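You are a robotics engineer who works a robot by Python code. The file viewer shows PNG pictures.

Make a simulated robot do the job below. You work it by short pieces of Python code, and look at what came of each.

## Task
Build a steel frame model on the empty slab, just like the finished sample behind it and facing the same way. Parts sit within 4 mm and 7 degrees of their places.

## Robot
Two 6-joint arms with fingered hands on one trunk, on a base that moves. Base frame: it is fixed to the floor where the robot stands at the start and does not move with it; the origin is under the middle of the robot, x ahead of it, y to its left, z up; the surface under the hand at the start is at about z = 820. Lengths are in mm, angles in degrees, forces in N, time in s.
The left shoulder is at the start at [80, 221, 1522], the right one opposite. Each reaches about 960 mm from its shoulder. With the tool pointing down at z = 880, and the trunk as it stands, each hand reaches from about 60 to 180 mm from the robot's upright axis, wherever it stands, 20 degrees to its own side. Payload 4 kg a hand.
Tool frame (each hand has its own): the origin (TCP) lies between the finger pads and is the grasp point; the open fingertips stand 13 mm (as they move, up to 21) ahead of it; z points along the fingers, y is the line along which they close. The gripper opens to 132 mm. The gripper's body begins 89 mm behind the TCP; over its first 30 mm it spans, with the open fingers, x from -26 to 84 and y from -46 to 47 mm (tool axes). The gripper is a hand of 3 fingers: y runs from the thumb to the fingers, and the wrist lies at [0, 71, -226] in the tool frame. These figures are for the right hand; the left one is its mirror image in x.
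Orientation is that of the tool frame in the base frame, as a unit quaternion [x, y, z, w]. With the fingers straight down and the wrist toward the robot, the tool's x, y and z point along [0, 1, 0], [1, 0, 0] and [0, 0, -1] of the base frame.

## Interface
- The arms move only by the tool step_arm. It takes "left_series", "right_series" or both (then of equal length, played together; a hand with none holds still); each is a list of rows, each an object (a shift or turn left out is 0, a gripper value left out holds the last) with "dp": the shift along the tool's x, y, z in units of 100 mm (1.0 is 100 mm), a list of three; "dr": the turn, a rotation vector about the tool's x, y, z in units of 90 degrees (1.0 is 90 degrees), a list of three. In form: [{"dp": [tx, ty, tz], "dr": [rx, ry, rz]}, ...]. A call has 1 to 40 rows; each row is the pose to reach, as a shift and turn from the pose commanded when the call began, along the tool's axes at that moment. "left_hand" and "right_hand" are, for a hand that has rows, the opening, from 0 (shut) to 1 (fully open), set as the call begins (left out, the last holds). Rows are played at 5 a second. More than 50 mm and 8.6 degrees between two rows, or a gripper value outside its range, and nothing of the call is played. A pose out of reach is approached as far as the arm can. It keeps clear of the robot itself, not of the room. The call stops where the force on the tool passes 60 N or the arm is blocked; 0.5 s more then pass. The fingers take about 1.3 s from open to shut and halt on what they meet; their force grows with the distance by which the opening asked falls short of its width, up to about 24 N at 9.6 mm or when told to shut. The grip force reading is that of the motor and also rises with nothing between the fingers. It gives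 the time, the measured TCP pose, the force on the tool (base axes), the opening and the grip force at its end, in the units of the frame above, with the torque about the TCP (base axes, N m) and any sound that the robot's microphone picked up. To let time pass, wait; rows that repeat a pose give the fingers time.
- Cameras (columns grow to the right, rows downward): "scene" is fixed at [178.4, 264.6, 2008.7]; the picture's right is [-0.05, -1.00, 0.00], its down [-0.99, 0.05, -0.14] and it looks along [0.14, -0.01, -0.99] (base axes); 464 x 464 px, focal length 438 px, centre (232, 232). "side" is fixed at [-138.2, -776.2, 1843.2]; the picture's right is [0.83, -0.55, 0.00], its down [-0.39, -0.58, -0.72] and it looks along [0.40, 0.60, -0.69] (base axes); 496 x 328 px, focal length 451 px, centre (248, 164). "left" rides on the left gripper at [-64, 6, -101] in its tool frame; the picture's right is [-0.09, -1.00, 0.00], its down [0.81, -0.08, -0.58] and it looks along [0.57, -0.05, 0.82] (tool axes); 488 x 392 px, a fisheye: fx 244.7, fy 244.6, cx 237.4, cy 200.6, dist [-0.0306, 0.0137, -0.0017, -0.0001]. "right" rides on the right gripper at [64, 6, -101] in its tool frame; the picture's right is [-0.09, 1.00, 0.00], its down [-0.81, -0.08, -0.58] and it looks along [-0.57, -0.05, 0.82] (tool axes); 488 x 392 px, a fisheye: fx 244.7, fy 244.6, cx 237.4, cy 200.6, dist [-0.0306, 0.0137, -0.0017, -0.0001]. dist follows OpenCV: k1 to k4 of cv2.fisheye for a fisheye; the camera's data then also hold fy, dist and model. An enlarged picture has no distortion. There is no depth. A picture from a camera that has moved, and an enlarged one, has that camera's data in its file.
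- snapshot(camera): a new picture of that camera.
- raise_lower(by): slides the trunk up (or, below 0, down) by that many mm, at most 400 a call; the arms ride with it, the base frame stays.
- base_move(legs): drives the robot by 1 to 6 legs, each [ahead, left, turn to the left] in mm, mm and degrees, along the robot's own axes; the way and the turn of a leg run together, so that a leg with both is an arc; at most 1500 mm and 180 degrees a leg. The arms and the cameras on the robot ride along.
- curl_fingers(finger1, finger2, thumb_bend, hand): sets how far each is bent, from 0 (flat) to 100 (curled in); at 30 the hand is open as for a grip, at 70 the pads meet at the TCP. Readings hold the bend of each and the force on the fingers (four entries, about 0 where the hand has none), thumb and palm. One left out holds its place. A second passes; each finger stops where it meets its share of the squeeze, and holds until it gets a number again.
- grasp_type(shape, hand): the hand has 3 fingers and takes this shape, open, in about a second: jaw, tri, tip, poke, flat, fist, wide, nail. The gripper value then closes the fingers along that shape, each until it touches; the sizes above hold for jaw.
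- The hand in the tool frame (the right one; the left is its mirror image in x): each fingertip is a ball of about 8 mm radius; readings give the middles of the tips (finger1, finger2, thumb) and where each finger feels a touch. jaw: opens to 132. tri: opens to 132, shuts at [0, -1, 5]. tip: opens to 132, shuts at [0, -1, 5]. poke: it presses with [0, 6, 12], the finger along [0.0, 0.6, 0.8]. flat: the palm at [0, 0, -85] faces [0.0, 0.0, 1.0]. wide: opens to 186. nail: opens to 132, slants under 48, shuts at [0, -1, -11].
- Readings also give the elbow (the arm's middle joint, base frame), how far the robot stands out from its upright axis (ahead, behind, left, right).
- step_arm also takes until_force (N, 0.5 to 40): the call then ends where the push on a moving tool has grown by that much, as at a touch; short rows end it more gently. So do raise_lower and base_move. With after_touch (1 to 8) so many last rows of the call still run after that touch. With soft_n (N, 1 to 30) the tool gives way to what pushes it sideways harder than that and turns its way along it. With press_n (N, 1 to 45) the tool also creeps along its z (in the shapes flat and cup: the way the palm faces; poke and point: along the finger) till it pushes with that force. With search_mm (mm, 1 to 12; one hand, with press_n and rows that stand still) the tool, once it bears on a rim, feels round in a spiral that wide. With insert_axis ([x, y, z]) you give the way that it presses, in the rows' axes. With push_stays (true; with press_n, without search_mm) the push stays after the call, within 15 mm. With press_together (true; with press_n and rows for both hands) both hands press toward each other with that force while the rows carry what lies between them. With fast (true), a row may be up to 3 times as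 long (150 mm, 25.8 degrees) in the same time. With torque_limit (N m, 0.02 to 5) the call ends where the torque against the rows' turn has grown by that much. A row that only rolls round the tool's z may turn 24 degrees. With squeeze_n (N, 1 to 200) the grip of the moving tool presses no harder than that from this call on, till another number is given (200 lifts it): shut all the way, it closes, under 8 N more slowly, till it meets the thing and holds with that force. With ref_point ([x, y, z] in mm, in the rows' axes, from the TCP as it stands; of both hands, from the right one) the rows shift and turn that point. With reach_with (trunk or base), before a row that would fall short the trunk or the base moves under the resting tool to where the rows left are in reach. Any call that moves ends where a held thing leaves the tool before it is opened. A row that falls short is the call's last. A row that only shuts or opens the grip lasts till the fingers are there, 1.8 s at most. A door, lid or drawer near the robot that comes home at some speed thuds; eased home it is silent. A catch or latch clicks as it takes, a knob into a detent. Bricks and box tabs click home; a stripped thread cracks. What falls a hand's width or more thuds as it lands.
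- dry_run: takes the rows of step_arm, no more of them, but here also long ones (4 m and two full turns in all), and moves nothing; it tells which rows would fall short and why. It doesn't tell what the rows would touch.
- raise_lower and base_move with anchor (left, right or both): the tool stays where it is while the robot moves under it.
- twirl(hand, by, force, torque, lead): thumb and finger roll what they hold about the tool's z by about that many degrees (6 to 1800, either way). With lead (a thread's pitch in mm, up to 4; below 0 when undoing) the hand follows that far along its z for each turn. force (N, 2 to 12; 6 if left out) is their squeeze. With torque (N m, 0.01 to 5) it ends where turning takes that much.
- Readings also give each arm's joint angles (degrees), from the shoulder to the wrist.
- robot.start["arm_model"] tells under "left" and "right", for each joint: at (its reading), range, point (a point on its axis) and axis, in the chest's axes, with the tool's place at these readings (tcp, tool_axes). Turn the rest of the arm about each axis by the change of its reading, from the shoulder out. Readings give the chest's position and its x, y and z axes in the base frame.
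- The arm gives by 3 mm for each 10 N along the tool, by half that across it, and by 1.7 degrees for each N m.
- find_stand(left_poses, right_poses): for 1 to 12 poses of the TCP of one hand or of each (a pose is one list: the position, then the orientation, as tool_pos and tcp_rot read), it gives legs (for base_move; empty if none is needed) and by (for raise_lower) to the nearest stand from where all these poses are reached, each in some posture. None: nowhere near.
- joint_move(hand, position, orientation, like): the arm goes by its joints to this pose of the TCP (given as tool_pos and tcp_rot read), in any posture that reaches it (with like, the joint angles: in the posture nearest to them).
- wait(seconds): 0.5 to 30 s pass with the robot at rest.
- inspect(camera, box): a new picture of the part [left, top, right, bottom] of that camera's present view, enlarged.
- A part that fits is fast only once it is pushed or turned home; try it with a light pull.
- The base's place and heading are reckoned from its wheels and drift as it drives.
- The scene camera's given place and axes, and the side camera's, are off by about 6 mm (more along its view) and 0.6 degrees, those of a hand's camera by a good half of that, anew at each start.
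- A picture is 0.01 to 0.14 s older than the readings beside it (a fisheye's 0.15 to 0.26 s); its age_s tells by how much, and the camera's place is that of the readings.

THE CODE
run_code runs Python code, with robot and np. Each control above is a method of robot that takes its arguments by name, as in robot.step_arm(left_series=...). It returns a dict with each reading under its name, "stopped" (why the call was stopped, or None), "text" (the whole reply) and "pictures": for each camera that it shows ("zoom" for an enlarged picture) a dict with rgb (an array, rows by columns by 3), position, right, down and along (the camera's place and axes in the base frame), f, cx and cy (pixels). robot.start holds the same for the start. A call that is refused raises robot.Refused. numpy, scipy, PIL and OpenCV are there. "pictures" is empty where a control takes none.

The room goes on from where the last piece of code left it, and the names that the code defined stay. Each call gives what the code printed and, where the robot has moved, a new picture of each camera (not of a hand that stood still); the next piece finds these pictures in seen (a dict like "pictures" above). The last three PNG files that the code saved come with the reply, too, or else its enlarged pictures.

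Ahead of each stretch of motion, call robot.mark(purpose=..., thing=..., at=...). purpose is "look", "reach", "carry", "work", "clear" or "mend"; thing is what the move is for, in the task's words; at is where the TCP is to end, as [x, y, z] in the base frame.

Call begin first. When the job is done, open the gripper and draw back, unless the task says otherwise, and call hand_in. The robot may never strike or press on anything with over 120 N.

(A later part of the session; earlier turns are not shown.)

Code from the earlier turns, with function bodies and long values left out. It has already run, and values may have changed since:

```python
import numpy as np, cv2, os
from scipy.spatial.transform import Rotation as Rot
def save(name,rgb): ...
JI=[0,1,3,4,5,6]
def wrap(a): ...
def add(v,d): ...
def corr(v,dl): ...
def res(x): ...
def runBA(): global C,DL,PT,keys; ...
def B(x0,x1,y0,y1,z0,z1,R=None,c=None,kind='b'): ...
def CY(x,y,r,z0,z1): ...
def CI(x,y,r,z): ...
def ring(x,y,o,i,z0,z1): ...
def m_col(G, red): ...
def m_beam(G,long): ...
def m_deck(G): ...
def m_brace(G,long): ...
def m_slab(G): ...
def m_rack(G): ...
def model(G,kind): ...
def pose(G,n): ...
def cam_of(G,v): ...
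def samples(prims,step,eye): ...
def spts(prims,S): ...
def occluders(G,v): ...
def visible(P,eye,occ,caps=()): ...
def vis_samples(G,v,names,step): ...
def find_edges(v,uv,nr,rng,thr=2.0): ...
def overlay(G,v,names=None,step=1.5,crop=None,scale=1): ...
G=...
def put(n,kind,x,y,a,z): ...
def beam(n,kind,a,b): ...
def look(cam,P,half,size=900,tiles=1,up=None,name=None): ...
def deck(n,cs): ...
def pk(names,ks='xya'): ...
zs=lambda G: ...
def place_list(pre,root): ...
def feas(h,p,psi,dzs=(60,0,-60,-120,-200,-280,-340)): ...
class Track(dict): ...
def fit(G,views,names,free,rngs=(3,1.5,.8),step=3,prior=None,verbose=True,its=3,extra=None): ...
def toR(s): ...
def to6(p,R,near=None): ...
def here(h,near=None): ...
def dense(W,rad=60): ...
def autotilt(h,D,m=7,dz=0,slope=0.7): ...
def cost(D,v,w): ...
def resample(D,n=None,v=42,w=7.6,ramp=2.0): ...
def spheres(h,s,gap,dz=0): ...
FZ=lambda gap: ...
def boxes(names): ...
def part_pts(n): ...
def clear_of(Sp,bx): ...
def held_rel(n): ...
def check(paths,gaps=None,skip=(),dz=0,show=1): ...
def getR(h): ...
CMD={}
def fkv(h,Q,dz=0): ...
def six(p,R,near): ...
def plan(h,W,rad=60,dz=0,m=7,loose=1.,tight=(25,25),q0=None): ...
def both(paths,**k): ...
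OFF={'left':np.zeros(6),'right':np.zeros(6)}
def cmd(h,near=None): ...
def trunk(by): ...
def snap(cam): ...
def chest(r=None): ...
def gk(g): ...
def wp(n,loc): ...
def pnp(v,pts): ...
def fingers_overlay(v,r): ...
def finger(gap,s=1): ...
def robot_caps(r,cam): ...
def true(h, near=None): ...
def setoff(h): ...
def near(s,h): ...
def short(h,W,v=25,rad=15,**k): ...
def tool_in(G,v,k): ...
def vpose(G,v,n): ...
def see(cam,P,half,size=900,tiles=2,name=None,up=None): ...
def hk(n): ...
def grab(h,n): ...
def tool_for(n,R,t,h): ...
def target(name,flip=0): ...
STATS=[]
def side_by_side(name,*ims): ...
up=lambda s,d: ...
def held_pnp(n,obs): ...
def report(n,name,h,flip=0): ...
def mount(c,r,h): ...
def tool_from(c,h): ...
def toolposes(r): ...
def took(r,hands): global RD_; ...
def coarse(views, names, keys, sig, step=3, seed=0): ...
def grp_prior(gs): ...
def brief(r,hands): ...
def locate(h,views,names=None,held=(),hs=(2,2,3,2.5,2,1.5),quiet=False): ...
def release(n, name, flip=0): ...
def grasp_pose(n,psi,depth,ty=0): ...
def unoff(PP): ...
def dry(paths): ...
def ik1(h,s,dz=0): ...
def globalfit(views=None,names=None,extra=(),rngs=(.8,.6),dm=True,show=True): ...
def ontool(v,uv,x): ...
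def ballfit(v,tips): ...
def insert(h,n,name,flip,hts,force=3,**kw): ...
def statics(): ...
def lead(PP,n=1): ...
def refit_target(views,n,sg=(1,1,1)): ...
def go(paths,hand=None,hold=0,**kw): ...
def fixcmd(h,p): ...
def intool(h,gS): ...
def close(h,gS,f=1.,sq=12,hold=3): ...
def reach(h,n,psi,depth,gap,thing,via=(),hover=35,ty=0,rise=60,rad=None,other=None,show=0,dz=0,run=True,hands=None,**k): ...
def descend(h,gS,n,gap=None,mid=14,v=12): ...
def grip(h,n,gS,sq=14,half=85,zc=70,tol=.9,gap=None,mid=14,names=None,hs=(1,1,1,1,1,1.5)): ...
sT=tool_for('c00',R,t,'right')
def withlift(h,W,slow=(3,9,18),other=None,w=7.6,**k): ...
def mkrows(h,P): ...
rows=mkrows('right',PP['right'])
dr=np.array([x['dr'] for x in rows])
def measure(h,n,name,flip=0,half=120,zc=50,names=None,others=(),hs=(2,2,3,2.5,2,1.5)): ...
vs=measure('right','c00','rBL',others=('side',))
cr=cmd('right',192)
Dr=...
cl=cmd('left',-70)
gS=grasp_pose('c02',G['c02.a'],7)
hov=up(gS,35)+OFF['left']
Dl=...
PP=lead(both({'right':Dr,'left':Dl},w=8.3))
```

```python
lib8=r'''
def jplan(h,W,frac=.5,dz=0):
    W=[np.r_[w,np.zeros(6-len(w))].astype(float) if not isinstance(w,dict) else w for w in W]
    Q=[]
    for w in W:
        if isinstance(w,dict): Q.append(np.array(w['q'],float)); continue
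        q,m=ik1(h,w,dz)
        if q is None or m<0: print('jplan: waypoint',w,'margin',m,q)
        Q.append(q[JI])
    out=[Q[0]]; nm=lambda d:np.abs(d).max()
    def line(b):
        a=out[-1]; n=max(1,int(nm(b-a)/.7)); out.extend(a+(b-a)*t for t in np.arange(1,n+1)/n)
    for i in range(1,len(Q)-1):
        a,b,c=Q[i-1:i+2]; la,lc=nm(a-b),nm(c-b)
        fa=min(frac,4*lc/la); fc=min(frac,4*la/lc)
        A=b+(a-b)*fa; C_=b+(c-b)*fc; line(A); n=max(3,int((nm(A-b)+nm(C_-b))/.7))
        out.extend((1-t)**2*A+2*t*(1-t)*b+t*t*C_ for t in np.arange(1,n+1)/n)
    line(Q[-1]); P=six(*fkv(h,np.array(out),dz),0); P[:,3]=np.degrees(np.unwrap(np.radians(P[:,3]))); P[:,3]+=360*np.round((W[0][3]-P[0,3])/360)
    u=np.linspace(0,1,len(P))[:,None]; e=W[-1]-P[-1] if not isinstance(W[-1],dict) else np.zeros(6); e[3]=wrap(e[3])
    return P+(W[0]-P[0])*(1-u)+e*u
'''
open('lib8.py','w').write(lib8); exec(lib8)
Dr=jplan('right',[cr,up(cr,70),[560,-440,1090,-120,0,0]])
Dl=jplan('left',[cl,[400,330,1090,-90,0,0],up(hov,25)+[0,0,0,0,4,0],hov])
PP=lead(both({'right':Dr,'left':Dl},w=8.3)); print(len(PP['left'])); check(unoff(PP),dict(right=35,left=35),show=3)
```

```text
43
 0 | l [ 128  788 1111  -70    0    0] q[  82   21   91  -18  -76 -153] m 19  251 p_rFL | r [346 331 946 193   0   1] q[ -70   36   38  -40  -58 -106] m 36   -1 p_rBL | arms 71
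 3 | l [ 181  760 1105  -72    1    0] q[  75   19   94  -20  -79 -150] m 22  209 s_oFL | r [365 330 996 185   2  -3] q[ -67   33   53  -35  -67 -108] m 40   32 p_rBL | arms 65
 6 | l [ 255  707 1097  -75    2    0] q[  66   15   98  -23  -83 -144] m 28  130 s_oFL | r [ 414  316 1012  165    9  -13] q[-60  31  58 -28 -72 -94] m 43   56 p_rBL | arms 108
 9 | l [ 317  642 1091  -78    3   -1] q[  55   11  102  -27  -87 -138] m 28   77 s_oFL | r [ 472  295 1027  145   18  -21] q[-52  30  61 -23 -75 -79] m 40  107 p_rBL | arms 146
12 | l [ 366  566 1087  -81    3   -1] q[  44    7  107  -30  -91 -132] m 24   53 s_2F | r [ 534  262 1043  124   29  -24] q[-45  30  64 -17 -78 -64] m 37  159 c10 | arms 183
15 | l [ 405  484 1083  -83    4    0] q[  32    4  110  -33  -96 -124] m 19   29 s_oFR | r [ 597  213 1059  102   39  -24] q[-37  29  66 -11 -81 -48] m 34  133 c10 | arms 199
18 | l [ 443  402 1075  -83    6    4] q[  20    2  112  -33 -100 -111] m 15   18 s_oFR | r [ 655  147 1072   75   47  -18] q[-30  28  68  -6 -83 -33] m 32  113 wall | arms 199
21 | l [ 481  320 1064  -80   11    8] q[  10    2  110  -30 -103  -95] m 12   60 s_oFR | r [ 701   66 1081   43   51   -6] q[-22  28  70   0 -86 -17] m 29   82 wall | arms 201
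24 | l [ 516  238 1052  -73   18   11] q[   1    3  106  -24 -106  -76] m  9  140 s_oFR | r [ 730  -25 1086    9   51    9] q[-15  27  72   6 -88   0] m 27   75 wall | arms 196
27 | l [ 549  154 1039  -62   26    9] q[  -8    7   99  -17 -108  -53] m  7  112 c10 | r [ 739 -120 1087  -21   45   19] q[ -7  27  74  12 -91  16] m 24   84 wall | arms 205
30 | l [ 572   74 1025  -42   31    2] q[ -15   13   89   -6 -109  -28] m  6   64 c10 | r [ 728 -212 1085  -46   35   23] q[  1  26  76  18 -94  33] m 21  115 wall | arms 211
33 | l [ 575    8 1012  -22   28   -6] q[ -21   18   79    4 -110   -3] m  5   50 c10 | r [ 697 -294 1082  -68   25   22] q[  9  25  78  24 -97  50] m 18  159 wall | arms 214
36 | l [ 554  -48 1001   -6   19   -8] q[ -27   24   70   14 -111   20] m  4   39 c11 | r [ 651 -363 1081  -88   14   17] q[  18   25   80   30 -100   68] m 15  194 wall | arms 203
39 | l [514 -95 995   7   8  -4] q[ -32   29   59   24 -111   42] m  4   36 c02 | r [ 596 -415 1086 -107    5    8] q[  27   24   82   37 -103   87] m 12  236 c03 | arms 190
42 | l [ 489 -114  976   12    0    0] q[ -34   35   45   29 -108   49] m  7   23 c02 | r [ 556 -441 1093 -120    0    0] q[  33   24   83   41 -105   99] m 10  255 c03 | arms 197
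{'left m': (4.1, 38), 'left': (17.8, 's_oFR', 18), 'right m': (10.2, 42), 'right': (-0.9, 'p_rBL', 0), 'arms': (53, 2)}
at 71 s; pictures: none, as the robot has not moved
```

```python
Dr=jplan('right',[cr,up(cr,70),[560,-440,1060,-103,0,0]])
Dl=jplan('left',[cl,[360,330,1115,-100,0,0],up(hov,25)+[0,0,0,0,4,0],hov])
PP=lead(both({'right':Dr,'left':Dl},w=8.3,ramp=1.5)); print(len(PP['left'])); check(unoff(PP),dict(right=35,left=35),show=0)
for h in PP:
    rows=mkrows(h,PP[h]); print(np.linalg.norm(np.diff([x['dr'] for x in rows],axis=0),axis=1).max()*90, np.linalg.norm(np.diff([x['dp'] for x in rows],axis=0),axis=1).max()*100)
assert dry(PP)
```

```text
40
{'left m': (4.3, 36), 'left': (22.8, 'c02', 39), 'right m': (4.7, 39), 'right': (-0.9, 'p_rBL', 0), 'arms': (55, 2)}
18.474132841354145 32.358442545956954
6.870447502892372 32.9964501272485
['every row is in reach']
at 71 s; pictures: scene, side
```

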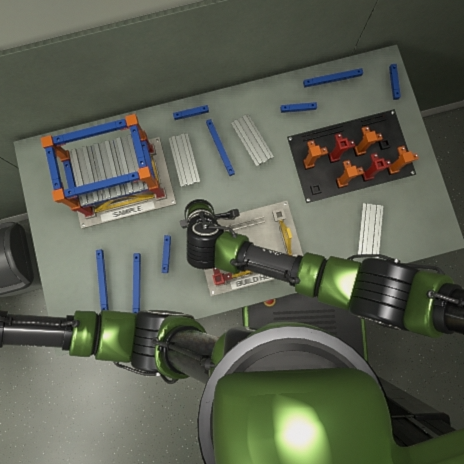

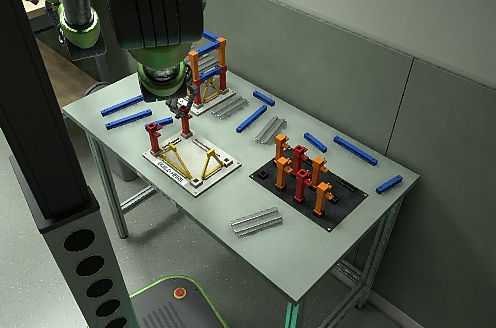

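```python
robot.mark(purpose='reach',thing='red column',at=[float(x) for x in gS[:3]])
try: r=go(PP,hand=dict(right=28/132,left=35/132))
except robot.Refused as e:
    print('refused',e)
    k=20; r=go({h:P[:k] for h,P in PP.items()},hand=dict(right=28/132,left=35/132)); r=go({h:P[k:] for h,P in PP.items()},hold=2)
va=see('left',pose(G,'c02')[1]+[0,0,60],100,1000,2); locate('left',[va],names=statics()); refit_target([va],'c02')
gS=near(grasp_pose('c02',G['c02.a'],6.5),'left'); intool('left',up(gS,35))
vc=see('side',[303,221,880],170,900,2)
side_by_side('a.png',overlay(G,va),overlay(G,vc,['slab','p_yF','p_yR','p_rFL','p_rBL']))
```

```text
t81.0 right [ 555.33 -441.62 1063.12 -102.74   -0.04   -0.11] F [-0.4, -1.1, -0.6] M [-0.05, -0.03, 0.0] gap 26.6 ff [0.1, 0.1, 0.1, 0.0, 0.0, 0.0] tips [[11.3, 20.7, 5.4], [-11.9, 22.3, 6.2], [0.5, -23.4, 4.2]] q [32.4, 25.5, 0.0, 76.2, 40.6, -111.4, 82.4] chest [4.0, -2.4, 1581.4]
t81.0 left [ 490.19 -113.61  977.23   12.23    0.04    0.12] F [-0.3, 0.9, 0.4] M [0.03, -0.02, 0.0] gap 33.8 ff [0.0, 0.1, 0.0, 0.1, 0.0, 0.1] tips [[-12.1, 24.6, 6.1], [11.3, 25.5, 6.1], [0.4, -26.0, 3.8]] q [-33.7, 33.6, 0.0, 48.5, 29.4, -109.7, 49.0] chest [4.0, -2.4, 1581.4]
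fit n 1490 median |e| mm 0.111
left true [ 490.81 -114.62  977.65   12.22    0.05    0.1 ] corr [ 0.57 -1.    0.43 -0.01 -0.02 -0.02] read-true [0.59 1.12 1.15] cmd-true [ 0.15  3.1  -2.68 -0.02 -0.29 -0.08]
c02 moved in my model by [ 0.04 -0.08  0.09]
tool off by (tool axes) [-0.94  1.85 -1.18] [-0.14  0.05  0.1 ]
at 81 s; pictures: scene, right, left, side, a.png
```

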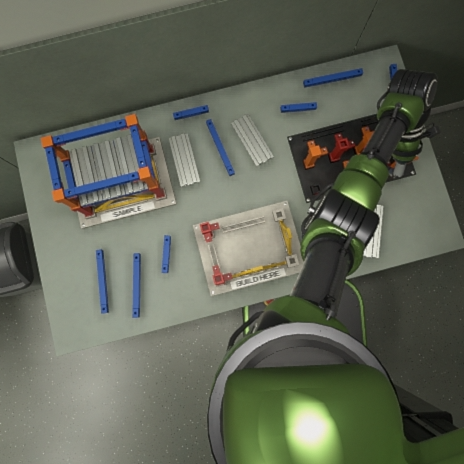

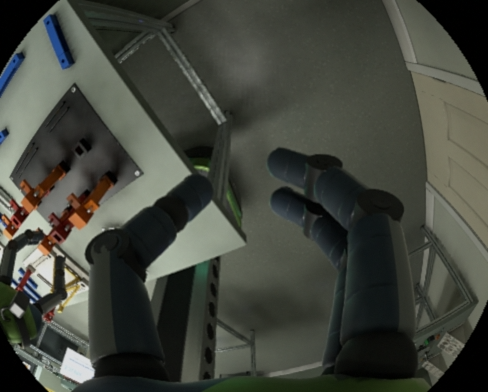

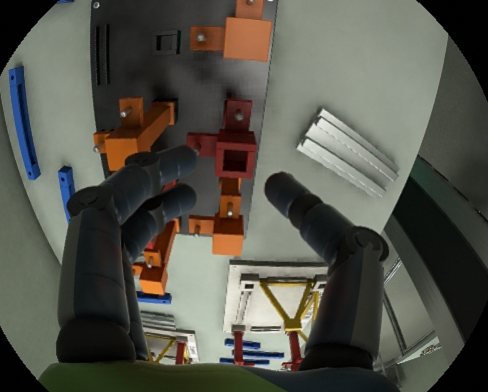

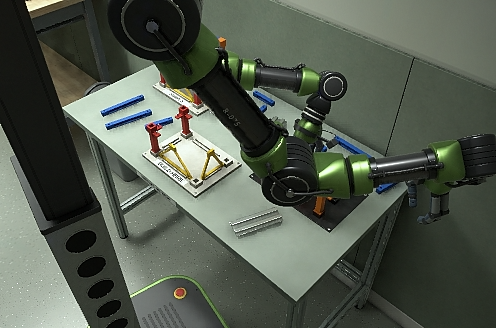

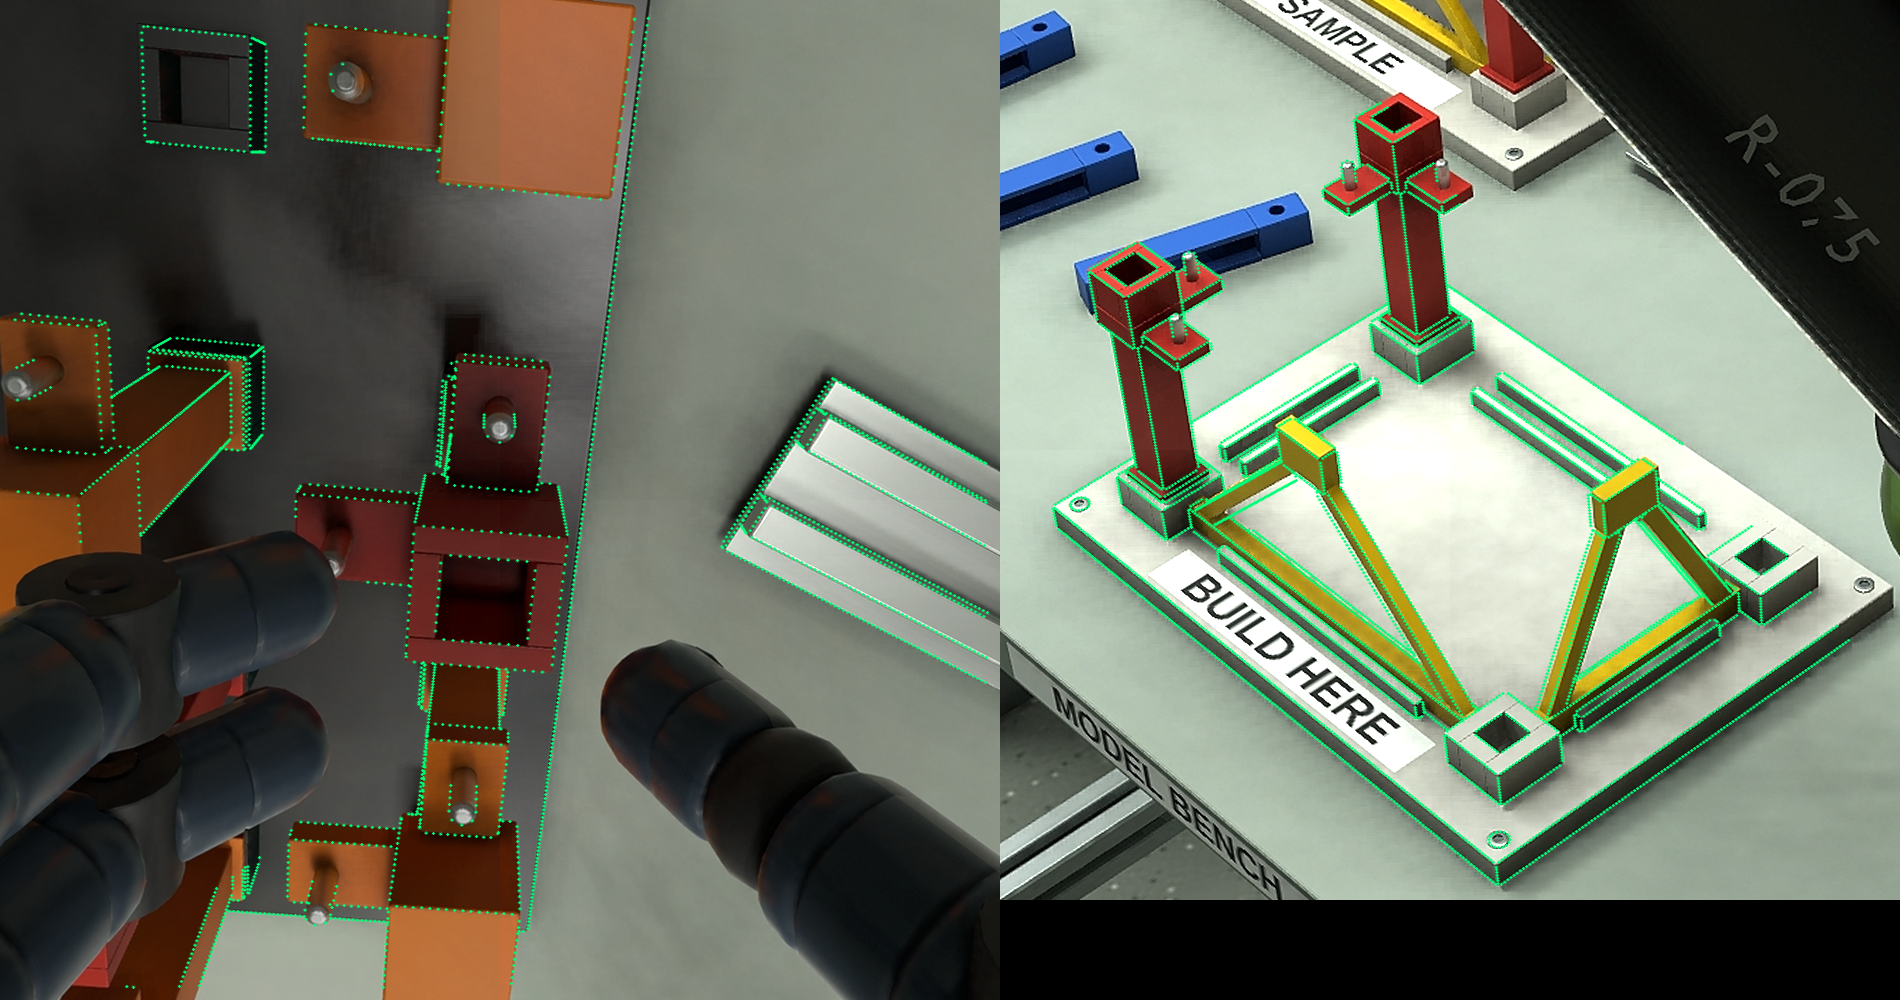

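```python
OFF['left'][:3]=[0.7,2.9,-1.2]
va=grip('left','c02',gS)
R,t=target('rFR'); sT=tool_for('c02',R,t,'left'); print(sT,cmd('left'))
c=cmd('left'); OFF['left'][:3]=[1.2,2.5,-1.2]; hov=up(sT,24)+OFF['left']
W=[up(c,45),np.r_[400,-90,985,c[3]+45,0,0],np.r_[255,50,995,hov[3]-5,0,0],up(hov,30),hov]
PP=withlift('left',W,rad=[25,150,60,25],tight=(20,25),m=5); print(len(PP['left'])); check(unoff(PP),dict(left=22),show=1); dry(PP)
save('a.png',overlay(G,va))
```

```text
{'left m': (6.8, 0), 'left': (15.9, 'c12', 4), 'arms': (182, 0)}
t82.4 left [ 488.22 -113.42  942.74   12.17    0.05    0.04] F [-0.2, 0.2, -0.4] M [-0.01, 0.02, 0.0] gap 33.8 ff [0.0, 0.0, 0.0, 0.0, 0.0, 0.0] tips [[-12.1, 24.6, 6.1], [11.3, 25.5, 6.1], [0.4, -26.0, 3.8]] q [-33.8, 36.2, 0.0, 37.8, 28.3, -102.5, 45.0] chest [4.1, -2.6, 1581.4]
fit n 1405 median |e| mm 0.107
left true [ 487.92 -113.12  943.23   12.2     0.      0.13] corr [-0.15  0.18  0.39  0.08  0.07  0.02] read-true [ 2.08 -0.38 -0.53] cmd-true [ 1.58  1.92 -2.97  0.14 -0.29 -0.21]
tool off by (tool axes) [ 1.15 -0.65 -1.77] [-0.16  0.    0.13]
t83.8 left [ 488.99 -114.51  943.57   12.21    0.09    0.16] F [0.6, 0.5, 0.1] M [0.0, -0.01, -0.01] gap 20.7 ff [6.5, 6.2, 0.0, 0.1, 12.3, 0.0] tips [[-11.4, 17.4, 5.3], [12.4, 17.2, 5.5], [0.3, -17.9, 2.9]] q [-33.9, 36.6, 0.0, 37.0, 28.2, -102.1, 44.9] chest [4.3, -2.6, 1581.4]
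fit n 1084 median |e| mm 0.110
left true [ 488.43 -114.45  941.9    12.21    0.05    0.15] corr [-0.5   0.09 -1.66 -0.02  0.04 -0.  ] read-true [ 0.17 -0.55 -0.2 ] cmd-true [ 1.78  2.47 -3.05  0.13 -0.34 -0.23]
in hand [  0.01   0.36 102.27]
fit n 212 median |e| mm 0.066
held [ -0.39  -0.17 102.18  -0.08   0.07   0.17]
[261.08 110.62 949.85 102.26  -0.03   0.08] [ 490.21 -111.98  938.85   12.33   -0.29   -0.08]
18
 0 | l [ 489 -114  943   12    0    0] q[ -34   37   35   28 -102   45] m 13   20 c12 held   -6 rack | arms 187
 1 | l [ 489 -114  949   12    0    0] q[ -34   37   38   28 -103   45] m 12   23 c12 held   -6 rack | arms 186
 2 | l [ 489 -114  958   12    0    0] q[ -34   36   41   29 -105   47] m 10   28 c12 held    1 rack | arms 184
 3 | l [ 489 -115  969   13    0    0] q[ -34   35   45   29 -107   49] m  8   36 c12 held   12 rack | arms 183
 4 | l [ 477 -111  986   18    0    0] q[ -34   30   56   32 -110   57] m  5   45 c01 held   25 c01 | arms 188
 5 | l [ 457 -105  988   26    1    0] q[ -34   24   66   35 -109   66] m  6   42 c01 held   20 c01 | arms 202
 6 | l [ 441 -100  988   33    1    0] q[ -34   19   73   37 -106   74] m  9   41 c01 held   29 c01 | arms 213
 7 | l [425 -95 988  41   2   0] q[ -35   15   79   38 -102   81] m 13   46 c01 held   30 c01 | arms 208
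 8 | l [409 -88 987  48   2  -1] q[-35  11  85  39 -98  88] m 17   50 c01 held   34 K3 | arms 205
 9 | l [391 -78 988  56   1  -1] q[-35   6  91  39 -94  94] m 21   59 c01 held   37 K3 | arms 205
10 | l [371 -64 988  63   0  -1] q[-35   1  97  39 -90 101] m 25   73 c01 held   42 K3 | arms 209
11 | l [347 -45 990  71   0  -1] q[-34  -5 104  39 -86 106] m 29   95 c01 held   53 K3 | arms 218
12 | l [319 -18 993  78  -1   0] q[-33 -12 110  39 -83 111] m 32  114 p_yR held   55 table | arms 236
13 | l [292  14 996  85  -2   1] q[-30 -19 116  39 -80 115] m 31   94 p_yR held   59 table | arms 260
14 | l [ 269   49 1000   92   -2    2] q[-26 -26 122  38 -78 116] m 25   81 p_yR held   55 slab | arms 289
15 | l [ 259   88 1002   99   -1    1] q[-19 -32 126  37 -76 115] m 21   75 p_yR held   37 slab | arms 302
16 | l [261 110 984 102   0   0] q[-14 -33 123  37 -74 111] m 24   59 p_yR held   19 slab | arms 302
17 | l [261 111 974 102   0   0] q[-13 -33 122  38 -73 109] m 25   51 p_yR held    9 slab | arms 302
{'left m': (4.9, 4), 'left': (20.5, 'c12', 0), 'arms': (183, 3)}
['every row is in reach']
at 84 s; pictures: scene, left, side, a.png
```

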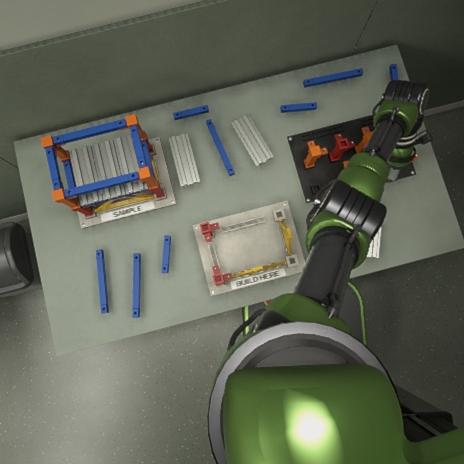

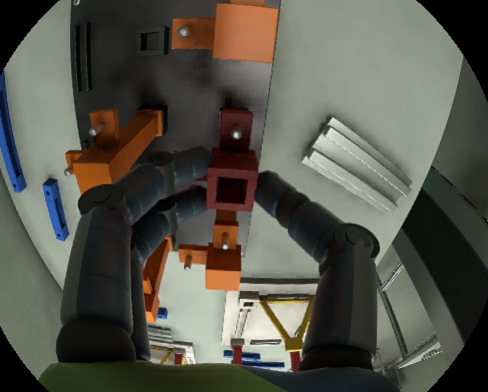

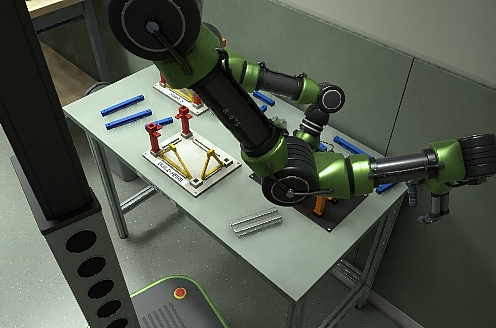

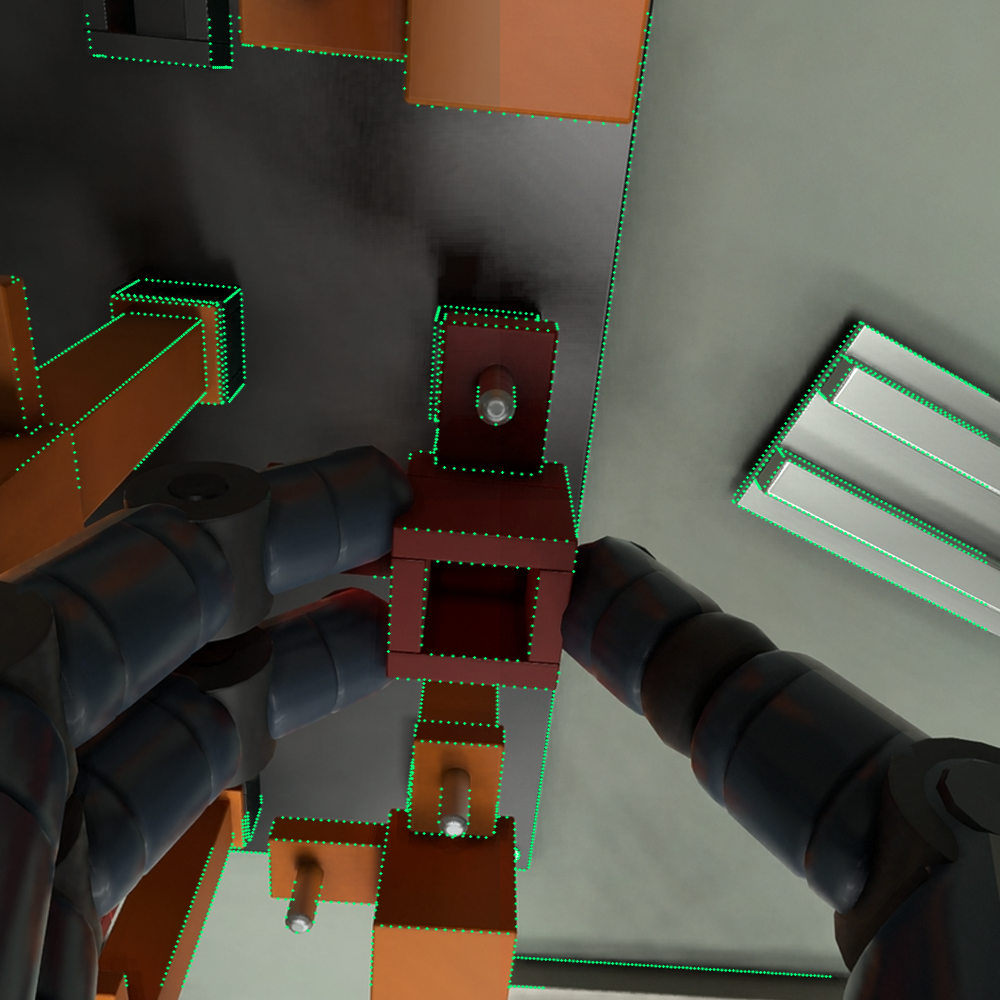

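```python
robot.mark(purpose='carry',thing='red column',at=[float(x) for x in sT[:3]])
r=go(PP,hold=2)
vs=measure('left','c02','rFR',others=('side',))
side_by_side('a.png',overlay(G,vs[0])[150:1050,150:1050],overlay(G,vs[1],['slab','c02'])[:,150:750])
```

```text
t88.7 left [263.11 109.18 975.72 102.83  -0.11  -0.08] F [0.3, 0.2, -1.0] M [0.0, 0.01, 0.02] gap 21.0 ff [6.3, 6.4, 0.0, 0.0, 12.7, 0.0] tips [[-11.4, 17.4, 5.3], [12.4, 17.2, 5.5], [0.3, -17.9, 2.9]] q [-13.9, -32.8, 0.0, 121.9, 37.3, -72.4, 110.2] chest [1.7, -1.0, 1580.3]
fit n 560 median |e| mm 0.059
fit n 601 median |e| mm 0.122
held c02 [ -0.79  -1.25 102.4    0.65  -0.01   0.54] sd [0.06 0.06 0.05 0.04 0.04 0.1 ]
left true [262.59 109.75 976.86 102.68  -0.14  -0.07] corr [-0.46  0.46  1.13 -0.03  0.   -0.15] read-true [-0.19  0.15 -1.56] cmd-true [-0.32  3.38 -4.22 -0.29 -0.23 -0.08]
part vs place: shift [-2.44 -1.96 26.8 ] turn [-0.23  0.84  0.04]
at 89 s; pictures: scene, left, side, a.png
```

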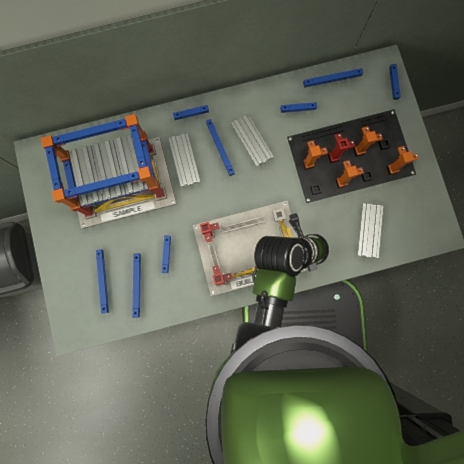

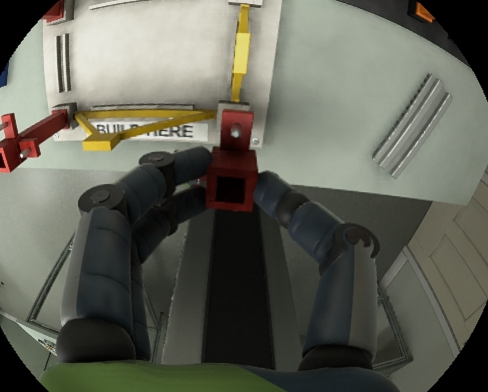

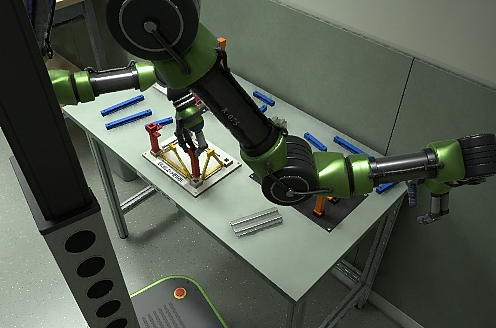

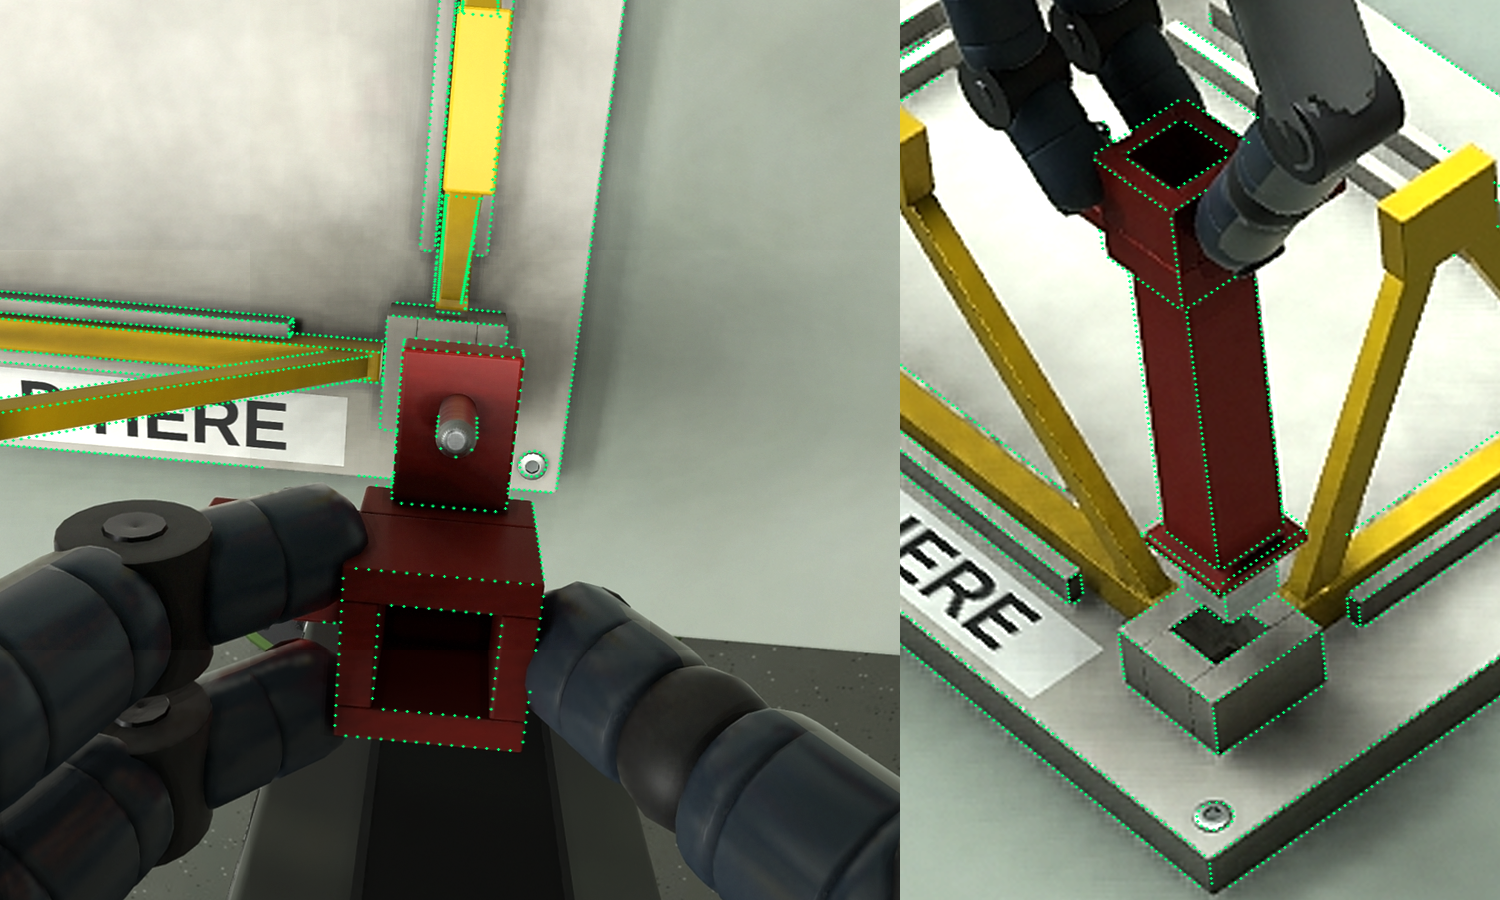

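```python
def lineup(h,n,name,flip,d,off=None):
    if off is not None: OFF[h][:3]=off
    sT=tool_for(n,*target(name,flip),h) if isinstance(name,str) else tool_for(n,*name,h)
    return go({h:short(h,[up(sT,d)],v=5,w=1.2,ramp=1)},hold=2)
r=lineup('left','c02','rFR',0,18.5,[0.6,2.9,-3.4])
vs=measure('left','c02','rFR',others=('side',),hs=(1,1,1,1,1,1))
save('a.png',overlay(G,vs[1],['slab','c02'])[:,150:750])
```

```text
t89.7 left [262.31 110.1  968.87 102.66   0.42  -0.17] F [-0.7, -0.2, -1.2] M [0.01, -0.02, -0.02] gap 21.0 ff [6.3, 6.4, 0.1, 0.0, 12.6, 0.1] tips [[-11.4, 17.4, 5.3], [12.4, 17.2, 5.5], [0.3, -17.9, 2.9]] q [-14.7, -32.8, 0.0, 120.7, 36.7, -71.1, 110.2] chest [1.7, -1.0, 1580.3]
fit n 510 median |e| mm 0.048
fit n 602 median |e| mm 0.124
held c02 [ -0.44  -1.18 102.42   0.68   0.14   0.83] sd [0.06 0.06 0.05 0.04 0.04 0.1 ]
left true [261.98 109.3  969.05 102.66   0.4   -0.15] corr [-0.29 -0.77  0.16 -0.02  0.02 -0.  ] read-true [-1.48  2.3  -1.25] cmd-true [-0.5   3.94 -3.87 -0.31  0.07  0.23]
part vs place: shift [-1.72 -1.06 18.96] turn [-0.16  0.33 -0.26]
at 90 s; pictures: scene, left, side, a.png
```

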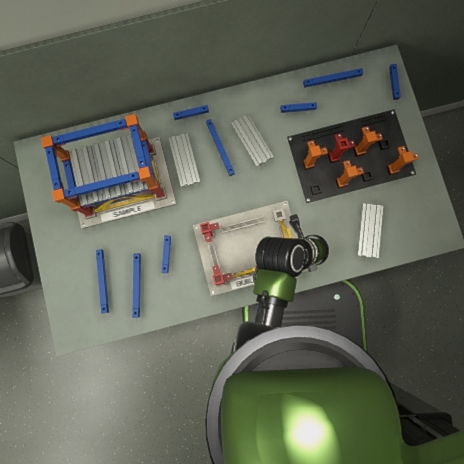

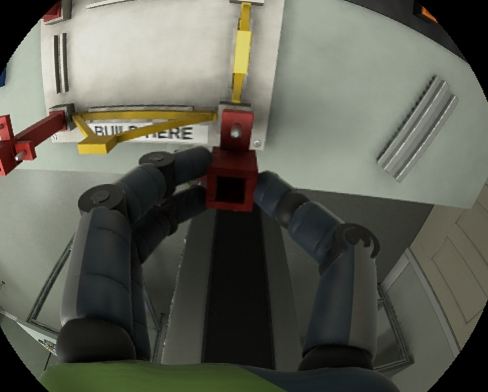

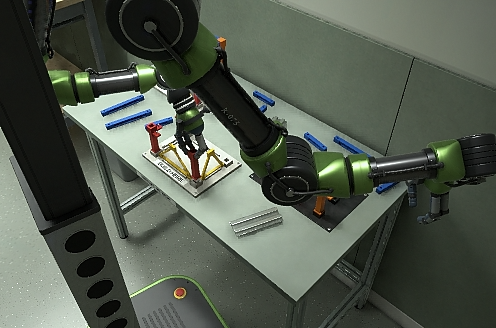

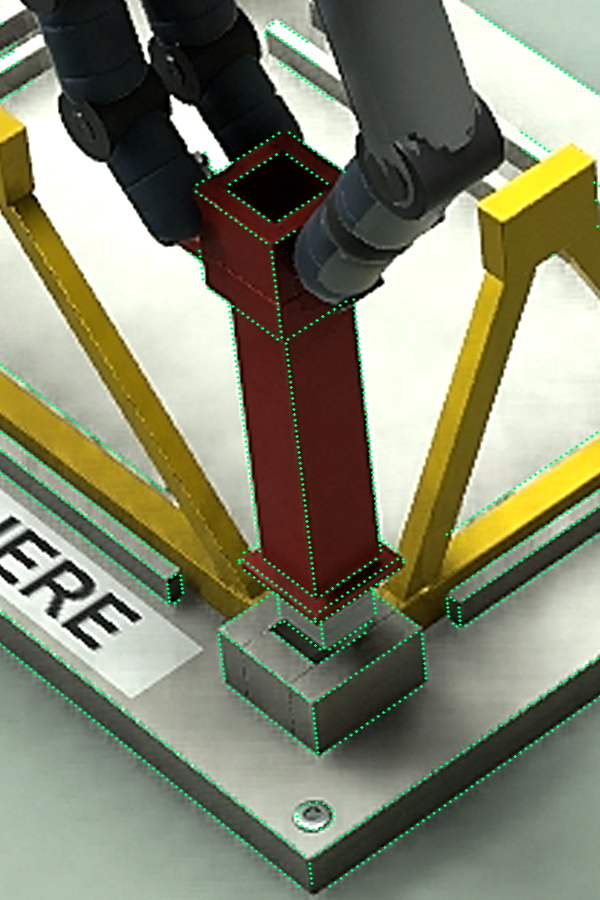

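```python
r=insert('left','c02','rFR',0,(18.3,17.5,16.5,14,11,7,3,0,-3),force=4)
vs=measure('left','c02','rFR',others=('side',))
save('a.png',overlay(G,vs[1],['slab','c02'])[:,150:750])
```

```text
t91.5 left [260.2  112.13 964.82 102.63   0.61   0.42] F [0.1, 0.3, 0.3] M [-0.02, -0.01, -0.01] gap 21.0 ff [6.9, 7.1, 0.0, 0.0, 14.0, 0.0] tips [[-11.4, 17.4, 5.3], [12.4, 17.2, 5.5], [0.3, -17.9, 2.9]] q [-14.2, -32.6, 0.0, 120.0, 36.9, -71.4, 109.9] chest [1.8, -0.9, 1580.2]
  >> stopped in row 6 (left hand): the force on the tool changed by as much as was asked; the commanded pose now lies on the row's line, as far along as the tool got []
fit n 539 median |e| mm 0.049
fit n 596 median |e| mm 0.125
held c02 [  0.06  -0.85 102.12   0.57   0.43   0.79] sd [0.06 0.06 0.05 0.04 0.04 0.1 ]
left true [259.99 110.87 964.92 102.66   0.56   0.42] corr [-0.24 -1.14  0.1  -0.05 -0.01  0.03] read-true [-0.09  0.73 -0.62] cmd-true [ 0.49  3.3  -3.86 -0.05  0.24 -0.19]
part vs place: shift [ 0.83  2.06 15.13] turn [ 0.71  0.06 -0.22]
at 91 s; pictures: scene, left, side, a.png
```

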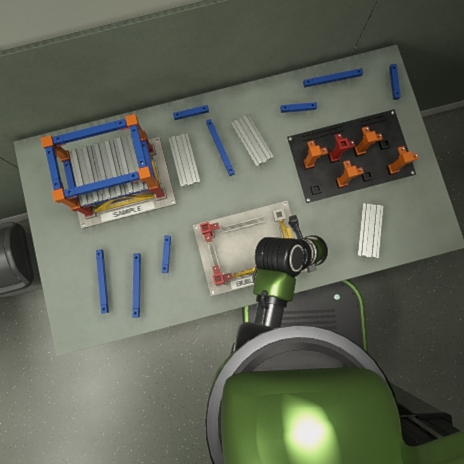

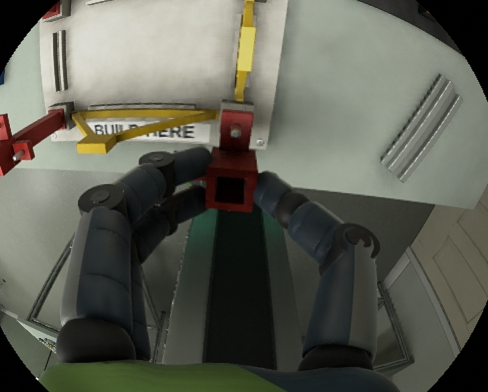

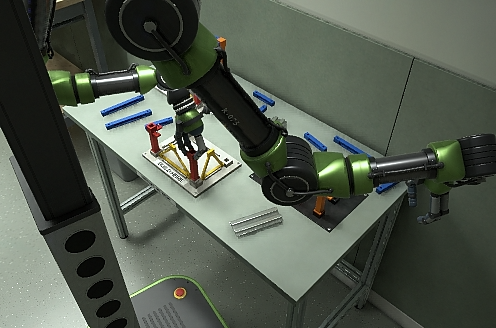

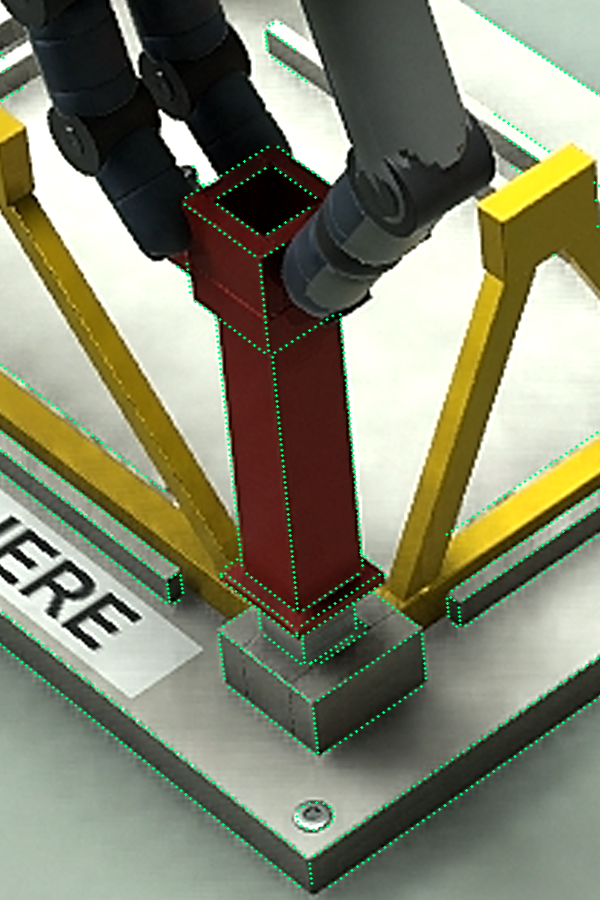

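```python
for hh in('left','right'):
    prev=None; last=None
    for st in STATS:
        if st[0]!=hh or len(st)<5: continue
        c,s=st[1],st[3]
        if last is not None and np.abs(c-last).max()<1e-6 : pass
        qc=ik1(hh,c)[0]; qt=ik1(hh,s)[0]
        if qc is None or qt is None: continue
        if prev is not None and np.abs(qc-prev[0]).max()<0.02: continue
        print(hh[0],'dq_cmd',np.round((qc-prev[0])[JI],2) if prev else '','  err(true-cmd)',np.round((qt-qc)[JI],2),' xyz',np.round(s[:3]))
        prev=(qc,qt)
```

```text
l dq_cmd    err(true-cmd) [-2.52 -0.04  0.07 -1.94 -0.76  3.44]  xyz [240. 209. 933.]
l dq_cmd [ 62.9   39.16   1.77  -5.43 -40.12   1.34]   err(true-cmd) [ 0.02 -0.77  1.08  0.02 -0.25  0.05]  xyz [ 277.  566. 1111.]
l dq_cmd [ 27.27  23.95 -31.52   3.66   9.41  -3.6 ]   err(true-cmd) [ 0.29 -0.21  0.63  0.26 -0.55 -0.37]  xyz [ 127.  788. 1111.]
l dq_cmd [-114.8    12.75  -43.49   47.74  -33.12  200.69]   err(true-cmd) [-0.37  0.04  0.46 -0.01 -0.1   0.57]  xyz [ 491. -115.  978.]
l dq_cmd [ -0.     3.46 -12.37  -0.97   7.9   -4.34]   err(true-cmd) [-0.4  -0.68  1.86 -0.09 -0.82  0.86]  xyz [ 488. -113.  943.]
l dq_cmd [-0.03  0.67 -1.49 -0.06  0.74 -0.37]   err(true-cmd) [-0.47 -0.74  2.01 -0.09 -0.84  0.98]  xyz [ 488. -114.  942.]
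l dq_cmd [ 20.93 -71.62  89.59   9.74  26.93  65.28]   err(true-cmd) [-1.35  0.14  0.69 -0.73  0.2   2.  ]  xyz [263. 110. 977.]
l dq_cmd [-0.89  0.38 -1.27 -0.79  0.79  0.5 ]   err(true-cmd) [-1.33 -0.06  0.67 -0.48  0.68  1.62]  xyz [262. 109. 969.]
l dq_cmd [-0.13  0.03 -0.65 -0.26  0.5   0.13]   err(true-cmd) [-0.71 -0.01  0.61  0.01 -0.08  1.05]  xyz [260. 111. 965.]
r dq_cmd    err(true-cmd) [ 0.01 -0.52  1.44 -0.36 -1.14  0.52]  xyz [ 653. -147.  960.]
r dq_cmd [  0.11   2.43 -11.31   3.45   8.4   -4.79]   err(true-cmd) [ 0.14 -0.27  1.07 -0.27 -1.22  0.37]  xyz [ 654. -148.  916.]
r dq_cmd [-0.06 -0.36  0.63 -0.18 -0.23  0.24]   err(true-cmd) [ 0.22 -0.5   1.2  -0.21 -1.16  0.22]  xyz [ 651. -149.  915.]
r dq_cmd [-0.   -1.52  6.25 -1.98 -4.39  2.63]   err(true-cmd) [ 0.23 -0.14  0.31  0.01 -0.67 -0.11]  xyz [ 652. -149.  936.]
r dq_cmd [-42.36 -16.74  25.48  16.37 -33.18 -41.31]   err(true-cmd) [-0.16 -0.64  1.36 -0.04 -0.44  0.86]  xyz [325. 126. 949.]
r dq_cmd [ 0.08  0.98 -5.58  0.57  2.88 -4.04]   err(true-cmd) [-0.22 -0.73  1.52 -0.14 -0.53  0.64]  xyz [326. 125. 923.]
r dq_cmd [ 46.47  14.91 -11.78   1.47 -23.72 -40.24]   err(true-cmd) [ 0.12 -1.27  2.53  0.08 -1.29  0.76]  xyz [ 574. -170.  976.]
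r dq_cmd [ 0.07  1.95 -8.97 -0.33  5.63 -4.55]   err(true-cmd) [ 0.01 -1.3   3.05 -0.16 -1.64  1.2 ]  xyz [ 579. -170.  943.]
r dq_cmd [ 0.02 -0.11 -0.08 -0.01  0.14 -0.14]   err(true-cmd) [ 0.08 -1.    2.2  -0.21 -1.14  0.74]  xyz [ 579. -171.  939.]
r dq_cmd [-72.78  -6.63  15.44 -15.28  34.79  68.6 ]   err(true-cmd) [-0.41 -0.41  1.18 -0.46 -0.67  0.95]  xyz [221. 307. 970.]
r dq_cmd [-0.21  0.39 -4.53  0.86  3.92 -2.32]   err(true-cmd) [-0.48 -0.19  0.92 -0.56 -0.83  1.06]  xyz [220. 308. 947.]
r dq_cmd [ 46.5   -9.31  17.18  15.2  -31.53 -37.99]   err(true-cmd) [-0.28 -0.68  1.63 -0.21 -0.98  0.89]  xyz [456.  30. 976.]
r dq_cmd [-0.06  0.75 -6.95  0.43  5.   -3.87]   err(true-cmd) [-0.35 -0.67  1.33 -0.21 -0.29  0.84]  xyz [459.  32. 938.]
r dq_cmd [ 0.07 -0.28  0.59 -0.03 -0.28  0.14]   err(true-cmd) [-0.27 -0.58  1.11 -0.18 -0.45  0.7 ]  xyz [458.  30. 939.]
r dq_cmd [ -44.78   25.56  -33.49  -77.68   19.08 -207.23]   err(true-cmd) [-0.2  -1.15  2.74  0.66 -1.31 -0.85]  xyz [347. 330. 972.]
r dq_cmd [ -0.35   4.29 -12.17  -3.61   5.23   5.15]   err(true-cmd) [-0.22 -1.31  3.07  1.1  -1.63 -1.25]  xyz [346. 331. 946.]
at 91 s; pictures: none, as the robot has not moved
```

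```python
def part_pose(n,h):
    Rr,tr=held_rel(n); s=true(h); return toR(s)@Rr,s[:3]+toR(s)@tr
def tip_err(n,h,tgt,loc=(0,0,-15)):
    R,t=tgt; Rw,tw=part_pose(n,h); e=(tw+Rw@np.array(loc,float))-(t+R@np.array(loc,float)); print('tip error (base axes)',e); return e
def nudge(h,n,tgt,d,gain=1.,loc=(0,0,-15),first=None):
    e=tip_err(n,h,tgt,loc); c=cmd(h); s=c+np.r_[-gain*e[:2],d-e[2],0,0,0]
    P=[s] if first is None else [up(c,first),s]
    return go({h:np.array(P)},hold=2)
def push(h,n,tgt,steps=(1.5,3,6,10,14),over=3,force=4,gain=0.,loc=(0,0,-15)):
    e=tip_err(n,h,tgt,loc); c=cmd(h)+np.r_[-gain*e[:2],0,0,0,0]
    P=np.array([up(c,-d) for d in [x for x in steps if x<e[2]-1]+[e[2],e[2]+over]]); return go({h:P},until_force=force)
robot.mark(purpose='mend',thing='red column',at=[float(x) for x in sT[:3]])
r=nudge('left','c02',target('rFR'),17,gain=.9,first=1.5)
vs=measure('left','c02','rFR',others=('side',),hs=(1,1,1,1,1,1)); tip_err('c02','left',target('rFR'))
save('a.png',overlay(G,vs[1],['slab','c02'])[:,150:750])
```

```text
tip error (base axes) [-2.37  0.32 15.13]
t92.3 left [259.52 112.16 965.74 102.72   0.57   0.44] F [-0.3, 0.4, -1.4] M [-0.03, 0.01, -0.01] gap 21.0 ff [6.8, 7.0, 0.0, 0.0, 13.7, 0.0] tips [[-12.2, 17.8, 4.4], [12.4, 17.2, 5.5], [0.3, -17.9, 2.9]] q [-13.9, -32.7, 0.0, 120.3, 36.9, -71.8, 109.8] chest [1.7, -1.0, 1580.3]
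fit n 541 median |e| mm 0.064
fit n 579 median |e| mm 0.129
held c02 [  0.02  -2.09 102.14   1.28   0.44   0.68] sd [0.07 0.08 0.05 0.05 0.05 0.11]
left true [260.13 111.73 966.44 102.66   0.54   0.4 ] corr [ 0.56 -0.47  0.74 -0.02 -0.04 -0.07] read-true [-0.63 -0.23 -0.94] cmd-true [ 2.49  2.15 -3.52 -0.05  0.26 -0.17]
part vs place: shift [ 0.39  1.68 16.62] turn [ 0.7   0.79 -0.11]
tip error (base axes) [-1.86 -0.22 16.63]
at 92 s; pictures: scene, side, a.png
```

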